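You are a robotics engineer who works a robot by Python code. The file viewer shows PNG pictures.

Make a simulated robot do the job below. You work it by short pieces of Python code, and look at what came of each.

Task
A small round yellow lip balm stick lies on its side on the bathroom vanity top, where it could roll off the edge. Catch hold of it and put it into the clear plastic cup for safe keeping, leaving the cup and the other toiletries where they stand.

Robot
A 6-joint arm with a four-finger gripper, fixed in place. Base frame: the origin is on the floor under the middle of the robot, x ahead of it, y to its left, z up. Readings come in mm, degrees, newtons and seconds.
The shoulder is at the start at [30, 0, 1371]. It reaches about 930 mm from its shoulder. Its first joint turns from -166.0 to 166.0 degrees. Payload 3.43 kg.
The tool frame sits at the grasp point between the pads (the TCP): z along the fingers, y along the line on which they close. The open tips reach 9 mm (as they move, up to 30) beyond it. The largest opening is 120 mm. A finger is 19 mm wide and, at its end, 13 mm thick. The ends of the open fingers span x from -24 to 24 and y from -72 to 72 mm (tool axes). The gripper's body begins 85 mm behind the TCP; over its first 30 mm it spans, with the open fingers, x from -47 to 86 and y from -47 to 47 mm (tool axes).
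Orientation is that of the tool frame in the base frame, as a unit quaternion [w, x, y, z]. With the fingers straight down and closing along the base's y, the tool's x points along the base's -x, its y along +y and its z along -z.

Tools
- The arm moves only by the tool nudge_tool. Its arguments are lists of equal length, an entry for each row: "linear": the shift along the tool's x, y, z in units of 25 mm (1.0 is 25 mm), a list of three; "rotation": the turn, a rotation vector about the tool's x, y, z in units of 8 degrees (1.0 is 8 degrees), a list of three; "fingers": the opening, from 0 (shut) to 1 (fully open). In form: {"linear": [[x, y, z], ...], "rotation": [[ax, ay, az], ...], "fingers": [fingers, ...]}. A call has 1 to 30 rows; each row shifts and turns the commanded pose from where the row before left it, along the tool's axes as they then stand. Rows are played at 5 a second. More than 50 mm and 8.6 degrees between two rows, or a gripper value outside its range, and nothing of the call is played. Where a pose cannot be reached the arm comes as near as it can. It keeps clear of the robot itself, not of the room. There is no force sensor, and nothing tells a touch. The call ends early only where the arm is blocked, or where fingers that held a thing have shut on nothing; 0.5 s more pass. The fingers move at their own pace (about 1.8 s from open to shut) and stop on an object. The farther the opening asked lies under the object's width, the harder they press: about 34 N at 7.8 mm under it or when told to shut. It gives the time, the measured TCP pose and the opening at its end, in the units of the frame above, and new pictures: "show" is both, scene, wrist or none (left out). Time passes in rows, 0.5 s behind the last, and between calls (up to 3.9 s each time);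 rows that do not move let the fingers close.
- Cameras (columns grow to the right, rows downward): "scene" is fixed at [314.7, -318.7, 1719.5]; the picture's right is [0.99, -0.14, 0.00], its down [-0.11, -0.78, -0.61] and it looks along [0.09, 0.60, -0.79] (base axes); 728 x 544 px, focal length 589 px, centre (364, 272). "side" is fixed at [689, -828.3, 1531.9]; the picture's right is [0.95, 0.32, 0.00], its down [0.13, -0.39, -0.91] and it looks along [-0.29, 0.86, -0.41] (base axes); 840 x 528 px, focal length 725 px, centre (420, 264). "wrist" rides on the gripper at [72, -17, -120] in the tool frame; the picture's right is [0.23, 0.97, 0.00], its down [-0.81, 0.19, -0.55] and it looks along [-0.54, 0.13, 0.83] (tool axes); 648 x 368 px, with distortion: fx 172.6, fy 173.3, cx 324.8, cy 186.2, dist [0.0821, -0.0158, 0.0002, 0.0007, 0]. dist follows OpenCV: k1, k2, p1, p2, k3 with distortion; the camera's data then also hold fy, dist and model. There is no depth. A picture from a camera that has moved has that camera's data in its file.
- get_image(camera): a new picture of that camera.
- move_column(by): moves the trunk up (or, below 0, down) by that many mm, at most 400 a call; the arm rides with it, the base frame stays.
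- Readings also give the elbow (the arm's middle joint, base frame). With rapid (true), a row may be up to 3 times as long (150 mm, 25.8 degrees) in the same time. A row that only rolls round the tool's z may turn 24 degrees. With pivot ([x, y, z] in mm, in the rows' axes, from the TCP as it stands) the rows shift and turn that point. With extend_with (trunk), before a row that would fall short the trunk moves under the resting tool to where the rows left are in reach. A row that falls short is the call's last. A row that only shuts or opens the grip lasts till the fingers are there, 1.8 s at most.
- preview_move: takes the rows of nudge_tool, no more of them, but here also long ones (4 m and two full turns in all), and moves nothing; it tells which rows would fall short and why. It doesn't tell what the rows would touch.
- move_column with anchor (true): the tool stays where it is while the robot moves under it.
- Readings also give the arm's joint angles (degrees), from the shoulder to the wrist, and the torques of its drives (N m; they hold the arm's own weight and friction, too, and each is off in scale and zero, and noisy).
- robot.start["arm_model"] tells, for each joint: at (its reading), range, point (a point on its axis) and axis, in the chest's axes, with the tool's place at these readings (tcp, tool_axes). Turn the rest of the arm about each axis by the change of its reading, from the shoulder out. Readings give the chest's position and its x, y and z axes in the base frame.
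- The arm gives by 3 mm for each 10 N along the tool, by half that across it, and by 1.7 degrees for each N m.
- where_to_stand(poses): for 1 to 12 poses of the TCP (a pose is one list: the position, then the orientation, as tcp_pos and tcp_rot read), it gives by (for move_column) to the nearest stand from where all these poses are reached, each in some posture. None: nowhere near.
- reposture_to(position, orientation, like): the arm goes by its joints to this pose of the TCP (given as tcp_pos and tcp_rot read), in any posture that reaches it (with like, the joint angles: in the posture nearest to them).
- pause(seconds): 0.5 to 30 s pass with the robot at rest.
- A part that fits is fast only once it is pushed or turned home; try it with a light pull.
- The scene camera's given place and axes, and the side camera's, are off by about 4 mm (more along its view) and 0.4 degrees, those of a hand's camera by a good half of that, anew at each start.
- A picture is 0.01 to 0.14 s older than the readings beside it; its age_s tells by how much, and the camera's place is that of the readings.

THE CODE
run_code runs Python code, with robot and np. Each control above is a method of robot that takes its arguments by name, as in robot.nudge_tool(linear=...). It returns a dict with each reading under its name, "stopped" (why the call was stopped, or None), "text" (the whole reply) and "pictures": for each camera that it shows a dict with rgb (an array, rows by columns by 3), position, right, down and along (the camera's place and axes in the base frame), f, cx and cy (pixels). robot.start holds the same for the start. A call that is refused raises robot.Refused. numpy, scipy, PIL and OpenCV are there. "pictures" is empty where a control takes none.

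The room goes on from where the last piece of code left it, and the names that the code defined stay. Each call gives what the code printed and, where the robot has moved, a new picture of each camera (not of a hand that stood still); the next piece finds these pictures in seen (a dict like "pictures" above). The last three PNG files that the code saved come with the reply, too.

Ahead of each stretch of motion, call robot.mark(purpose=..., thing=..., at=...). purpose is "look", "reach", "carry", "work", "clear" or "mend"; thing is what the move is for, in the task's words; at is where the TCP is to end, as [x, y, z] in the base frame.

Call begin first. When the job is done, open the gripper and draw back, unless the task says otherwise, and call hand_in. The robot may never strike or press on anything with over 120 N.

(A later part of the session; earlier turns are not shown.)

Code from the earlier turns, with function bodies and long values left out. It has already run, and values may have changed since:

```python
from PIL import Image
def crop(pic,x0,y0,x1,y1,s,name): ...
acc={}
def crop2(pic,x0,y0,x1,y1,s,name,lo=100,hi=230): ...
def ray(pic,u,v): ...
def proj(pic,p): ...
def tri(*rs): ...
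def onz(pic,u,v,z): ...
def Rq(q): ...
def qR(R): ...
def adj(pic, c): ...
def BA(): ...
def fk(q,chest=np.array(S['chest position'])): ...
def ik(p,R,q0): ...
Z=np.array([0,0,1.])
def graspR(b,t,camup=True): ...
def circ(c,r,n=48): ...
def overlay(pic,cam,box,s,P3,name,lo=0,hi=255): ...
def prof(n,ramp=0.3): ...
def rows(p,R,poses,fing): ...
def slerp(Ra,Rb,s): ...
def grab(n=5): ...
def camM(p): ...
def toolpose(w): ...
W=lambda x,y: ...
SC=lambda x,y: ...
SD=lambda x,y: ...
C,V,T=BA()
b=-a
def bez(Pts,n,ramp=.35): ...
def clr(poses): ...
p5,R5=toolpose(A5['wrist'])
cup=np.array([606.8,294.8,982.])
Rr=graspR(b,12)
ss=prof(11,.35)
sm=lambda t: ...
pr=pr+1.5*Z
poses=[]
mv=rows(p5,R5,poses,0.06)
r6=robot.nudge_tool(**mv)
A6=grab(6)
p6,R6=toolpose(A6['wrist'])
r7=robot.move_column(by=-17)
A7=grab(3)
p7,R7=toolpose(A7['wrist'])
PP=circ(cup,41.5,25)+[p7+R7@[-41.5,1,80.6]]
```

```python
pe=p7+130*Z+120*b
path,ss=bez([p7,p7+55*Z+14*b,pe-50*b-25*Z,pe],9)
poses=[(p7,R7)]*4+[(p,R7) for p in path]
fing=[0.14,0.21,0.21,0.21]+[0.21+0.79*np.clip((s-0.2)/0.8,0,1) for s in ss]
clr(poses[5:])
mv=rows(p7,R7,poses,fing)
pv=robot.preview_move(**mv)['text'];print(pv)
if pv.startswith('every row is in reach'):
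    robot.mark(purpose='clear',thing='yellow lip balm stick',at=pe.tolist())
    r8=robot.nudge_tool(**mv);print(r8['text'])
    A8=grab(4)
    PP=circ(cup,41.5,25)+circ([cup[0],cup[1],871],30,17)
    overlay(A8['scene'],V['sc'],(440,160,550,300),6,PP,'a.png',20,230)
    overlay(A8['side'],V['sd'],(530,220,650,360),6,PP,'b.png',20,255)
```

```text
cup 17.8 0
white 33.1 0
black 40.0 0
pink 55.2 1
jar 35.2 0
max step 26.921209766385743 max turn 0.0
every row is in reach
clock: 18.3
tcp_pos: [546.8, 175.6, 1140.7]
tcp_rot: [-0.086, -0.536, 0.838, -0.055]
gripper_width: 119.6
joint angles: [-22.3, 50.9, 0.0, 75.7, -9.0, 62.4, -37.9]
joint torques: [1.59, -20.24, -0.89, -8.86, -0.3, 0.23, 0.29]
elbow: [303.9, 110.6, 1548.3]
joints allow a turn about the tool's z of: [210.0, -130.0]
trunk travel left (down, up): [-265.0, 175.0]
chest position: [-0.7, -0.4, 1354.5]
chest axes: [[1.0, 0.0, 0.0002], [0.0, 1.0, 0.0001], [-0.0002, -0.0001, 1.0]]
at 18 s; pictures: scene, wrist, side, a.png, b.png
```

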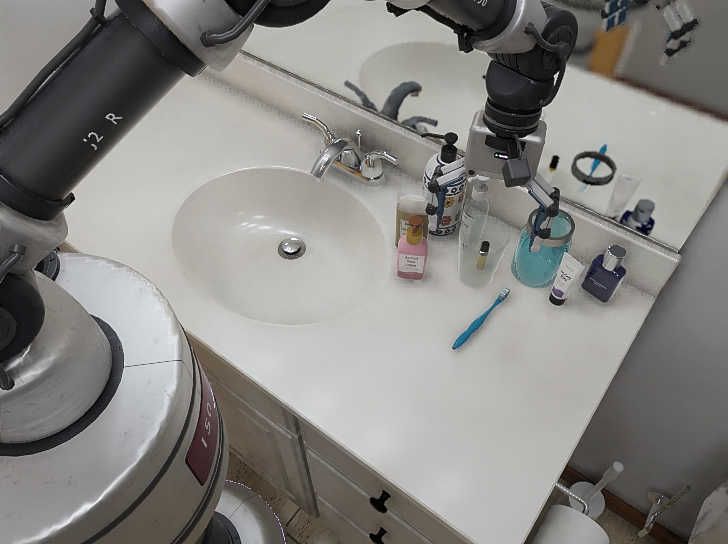

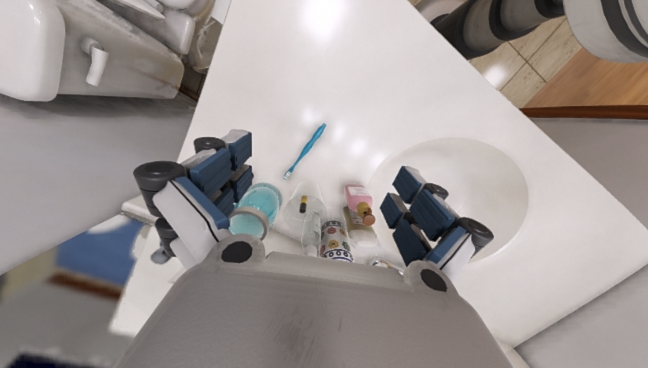

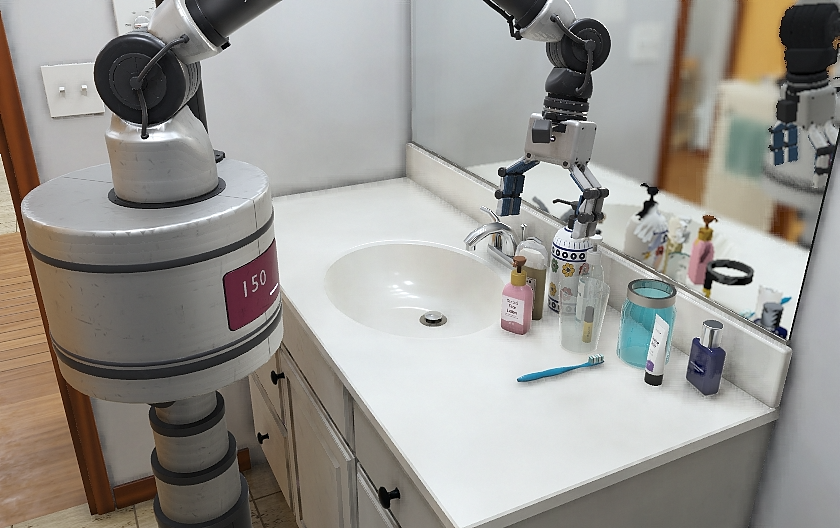

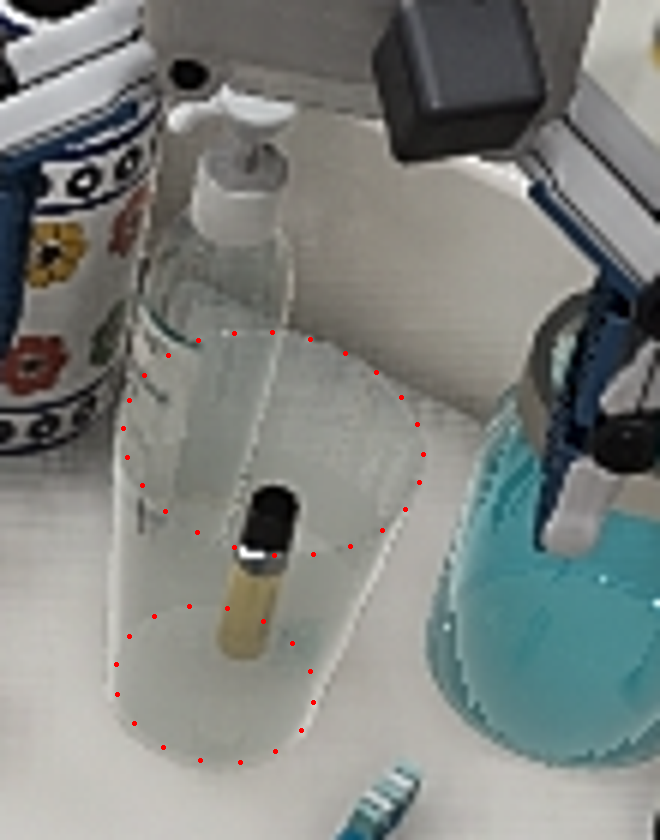

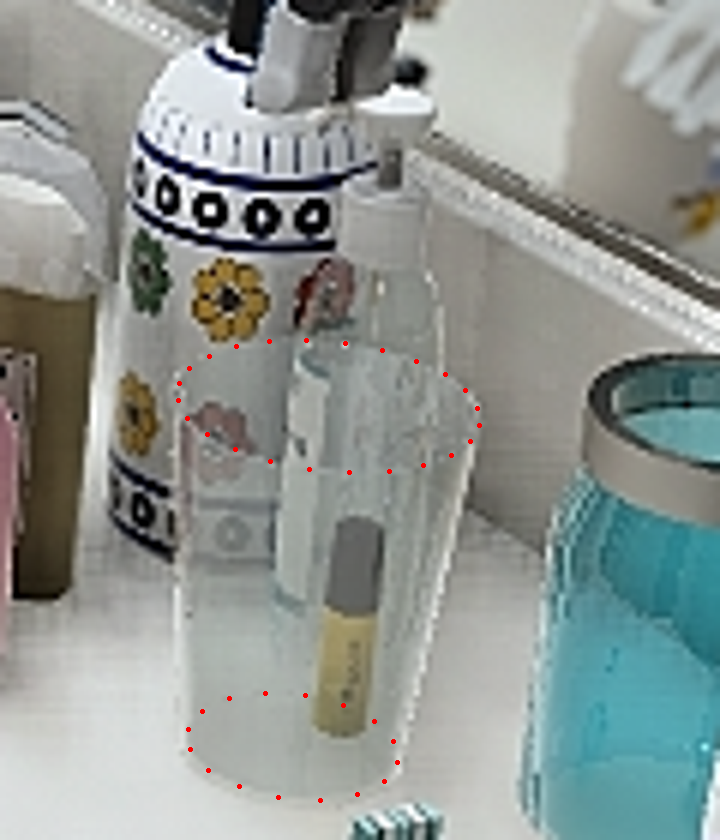

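```python
for nm,u,v in (('low',(243,643),(340,723)),('top',(274,503),(360,527))):
    p,e=tri(ray(V['sc'],440+u[0]/6,160+u[1]/6),ray(V['sd'],530+v[0]/6,220+v[1]/6));print(nm,p,'from cup axis',np.linalg.norm(p[:2]-cup[:2]).round(1))
A9=grab(2)
D=np.abs(A9['side']['rgb'].astype(int)-acc['side']['rgb']).max(2)
Image.fromarray(np.clip(D*4,0,255).astype(np.uint8)).save('a.png')
```

```text
low [618.6 306.6 874. ] from cup axis 16.7
top [618.2 308.3 938. ] from cup axis 17.7
at 18 s; pictures: a.png
```

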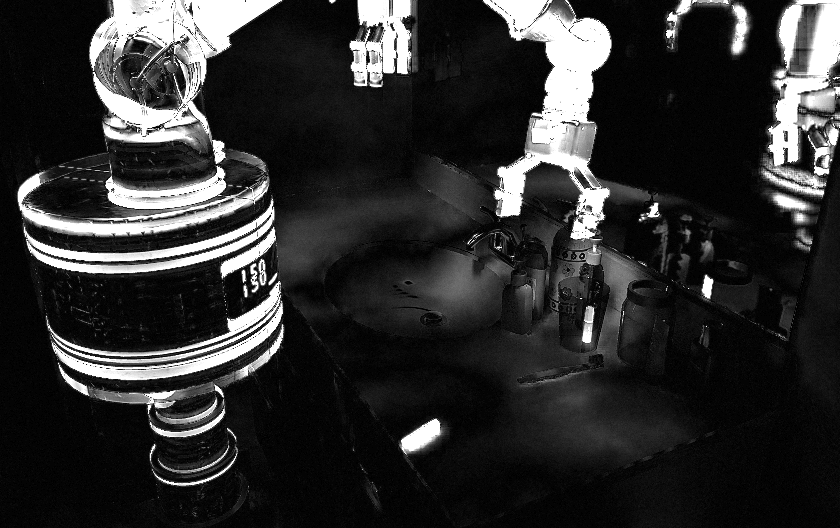

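Request:
hand_in()

```text
Handed in.
```

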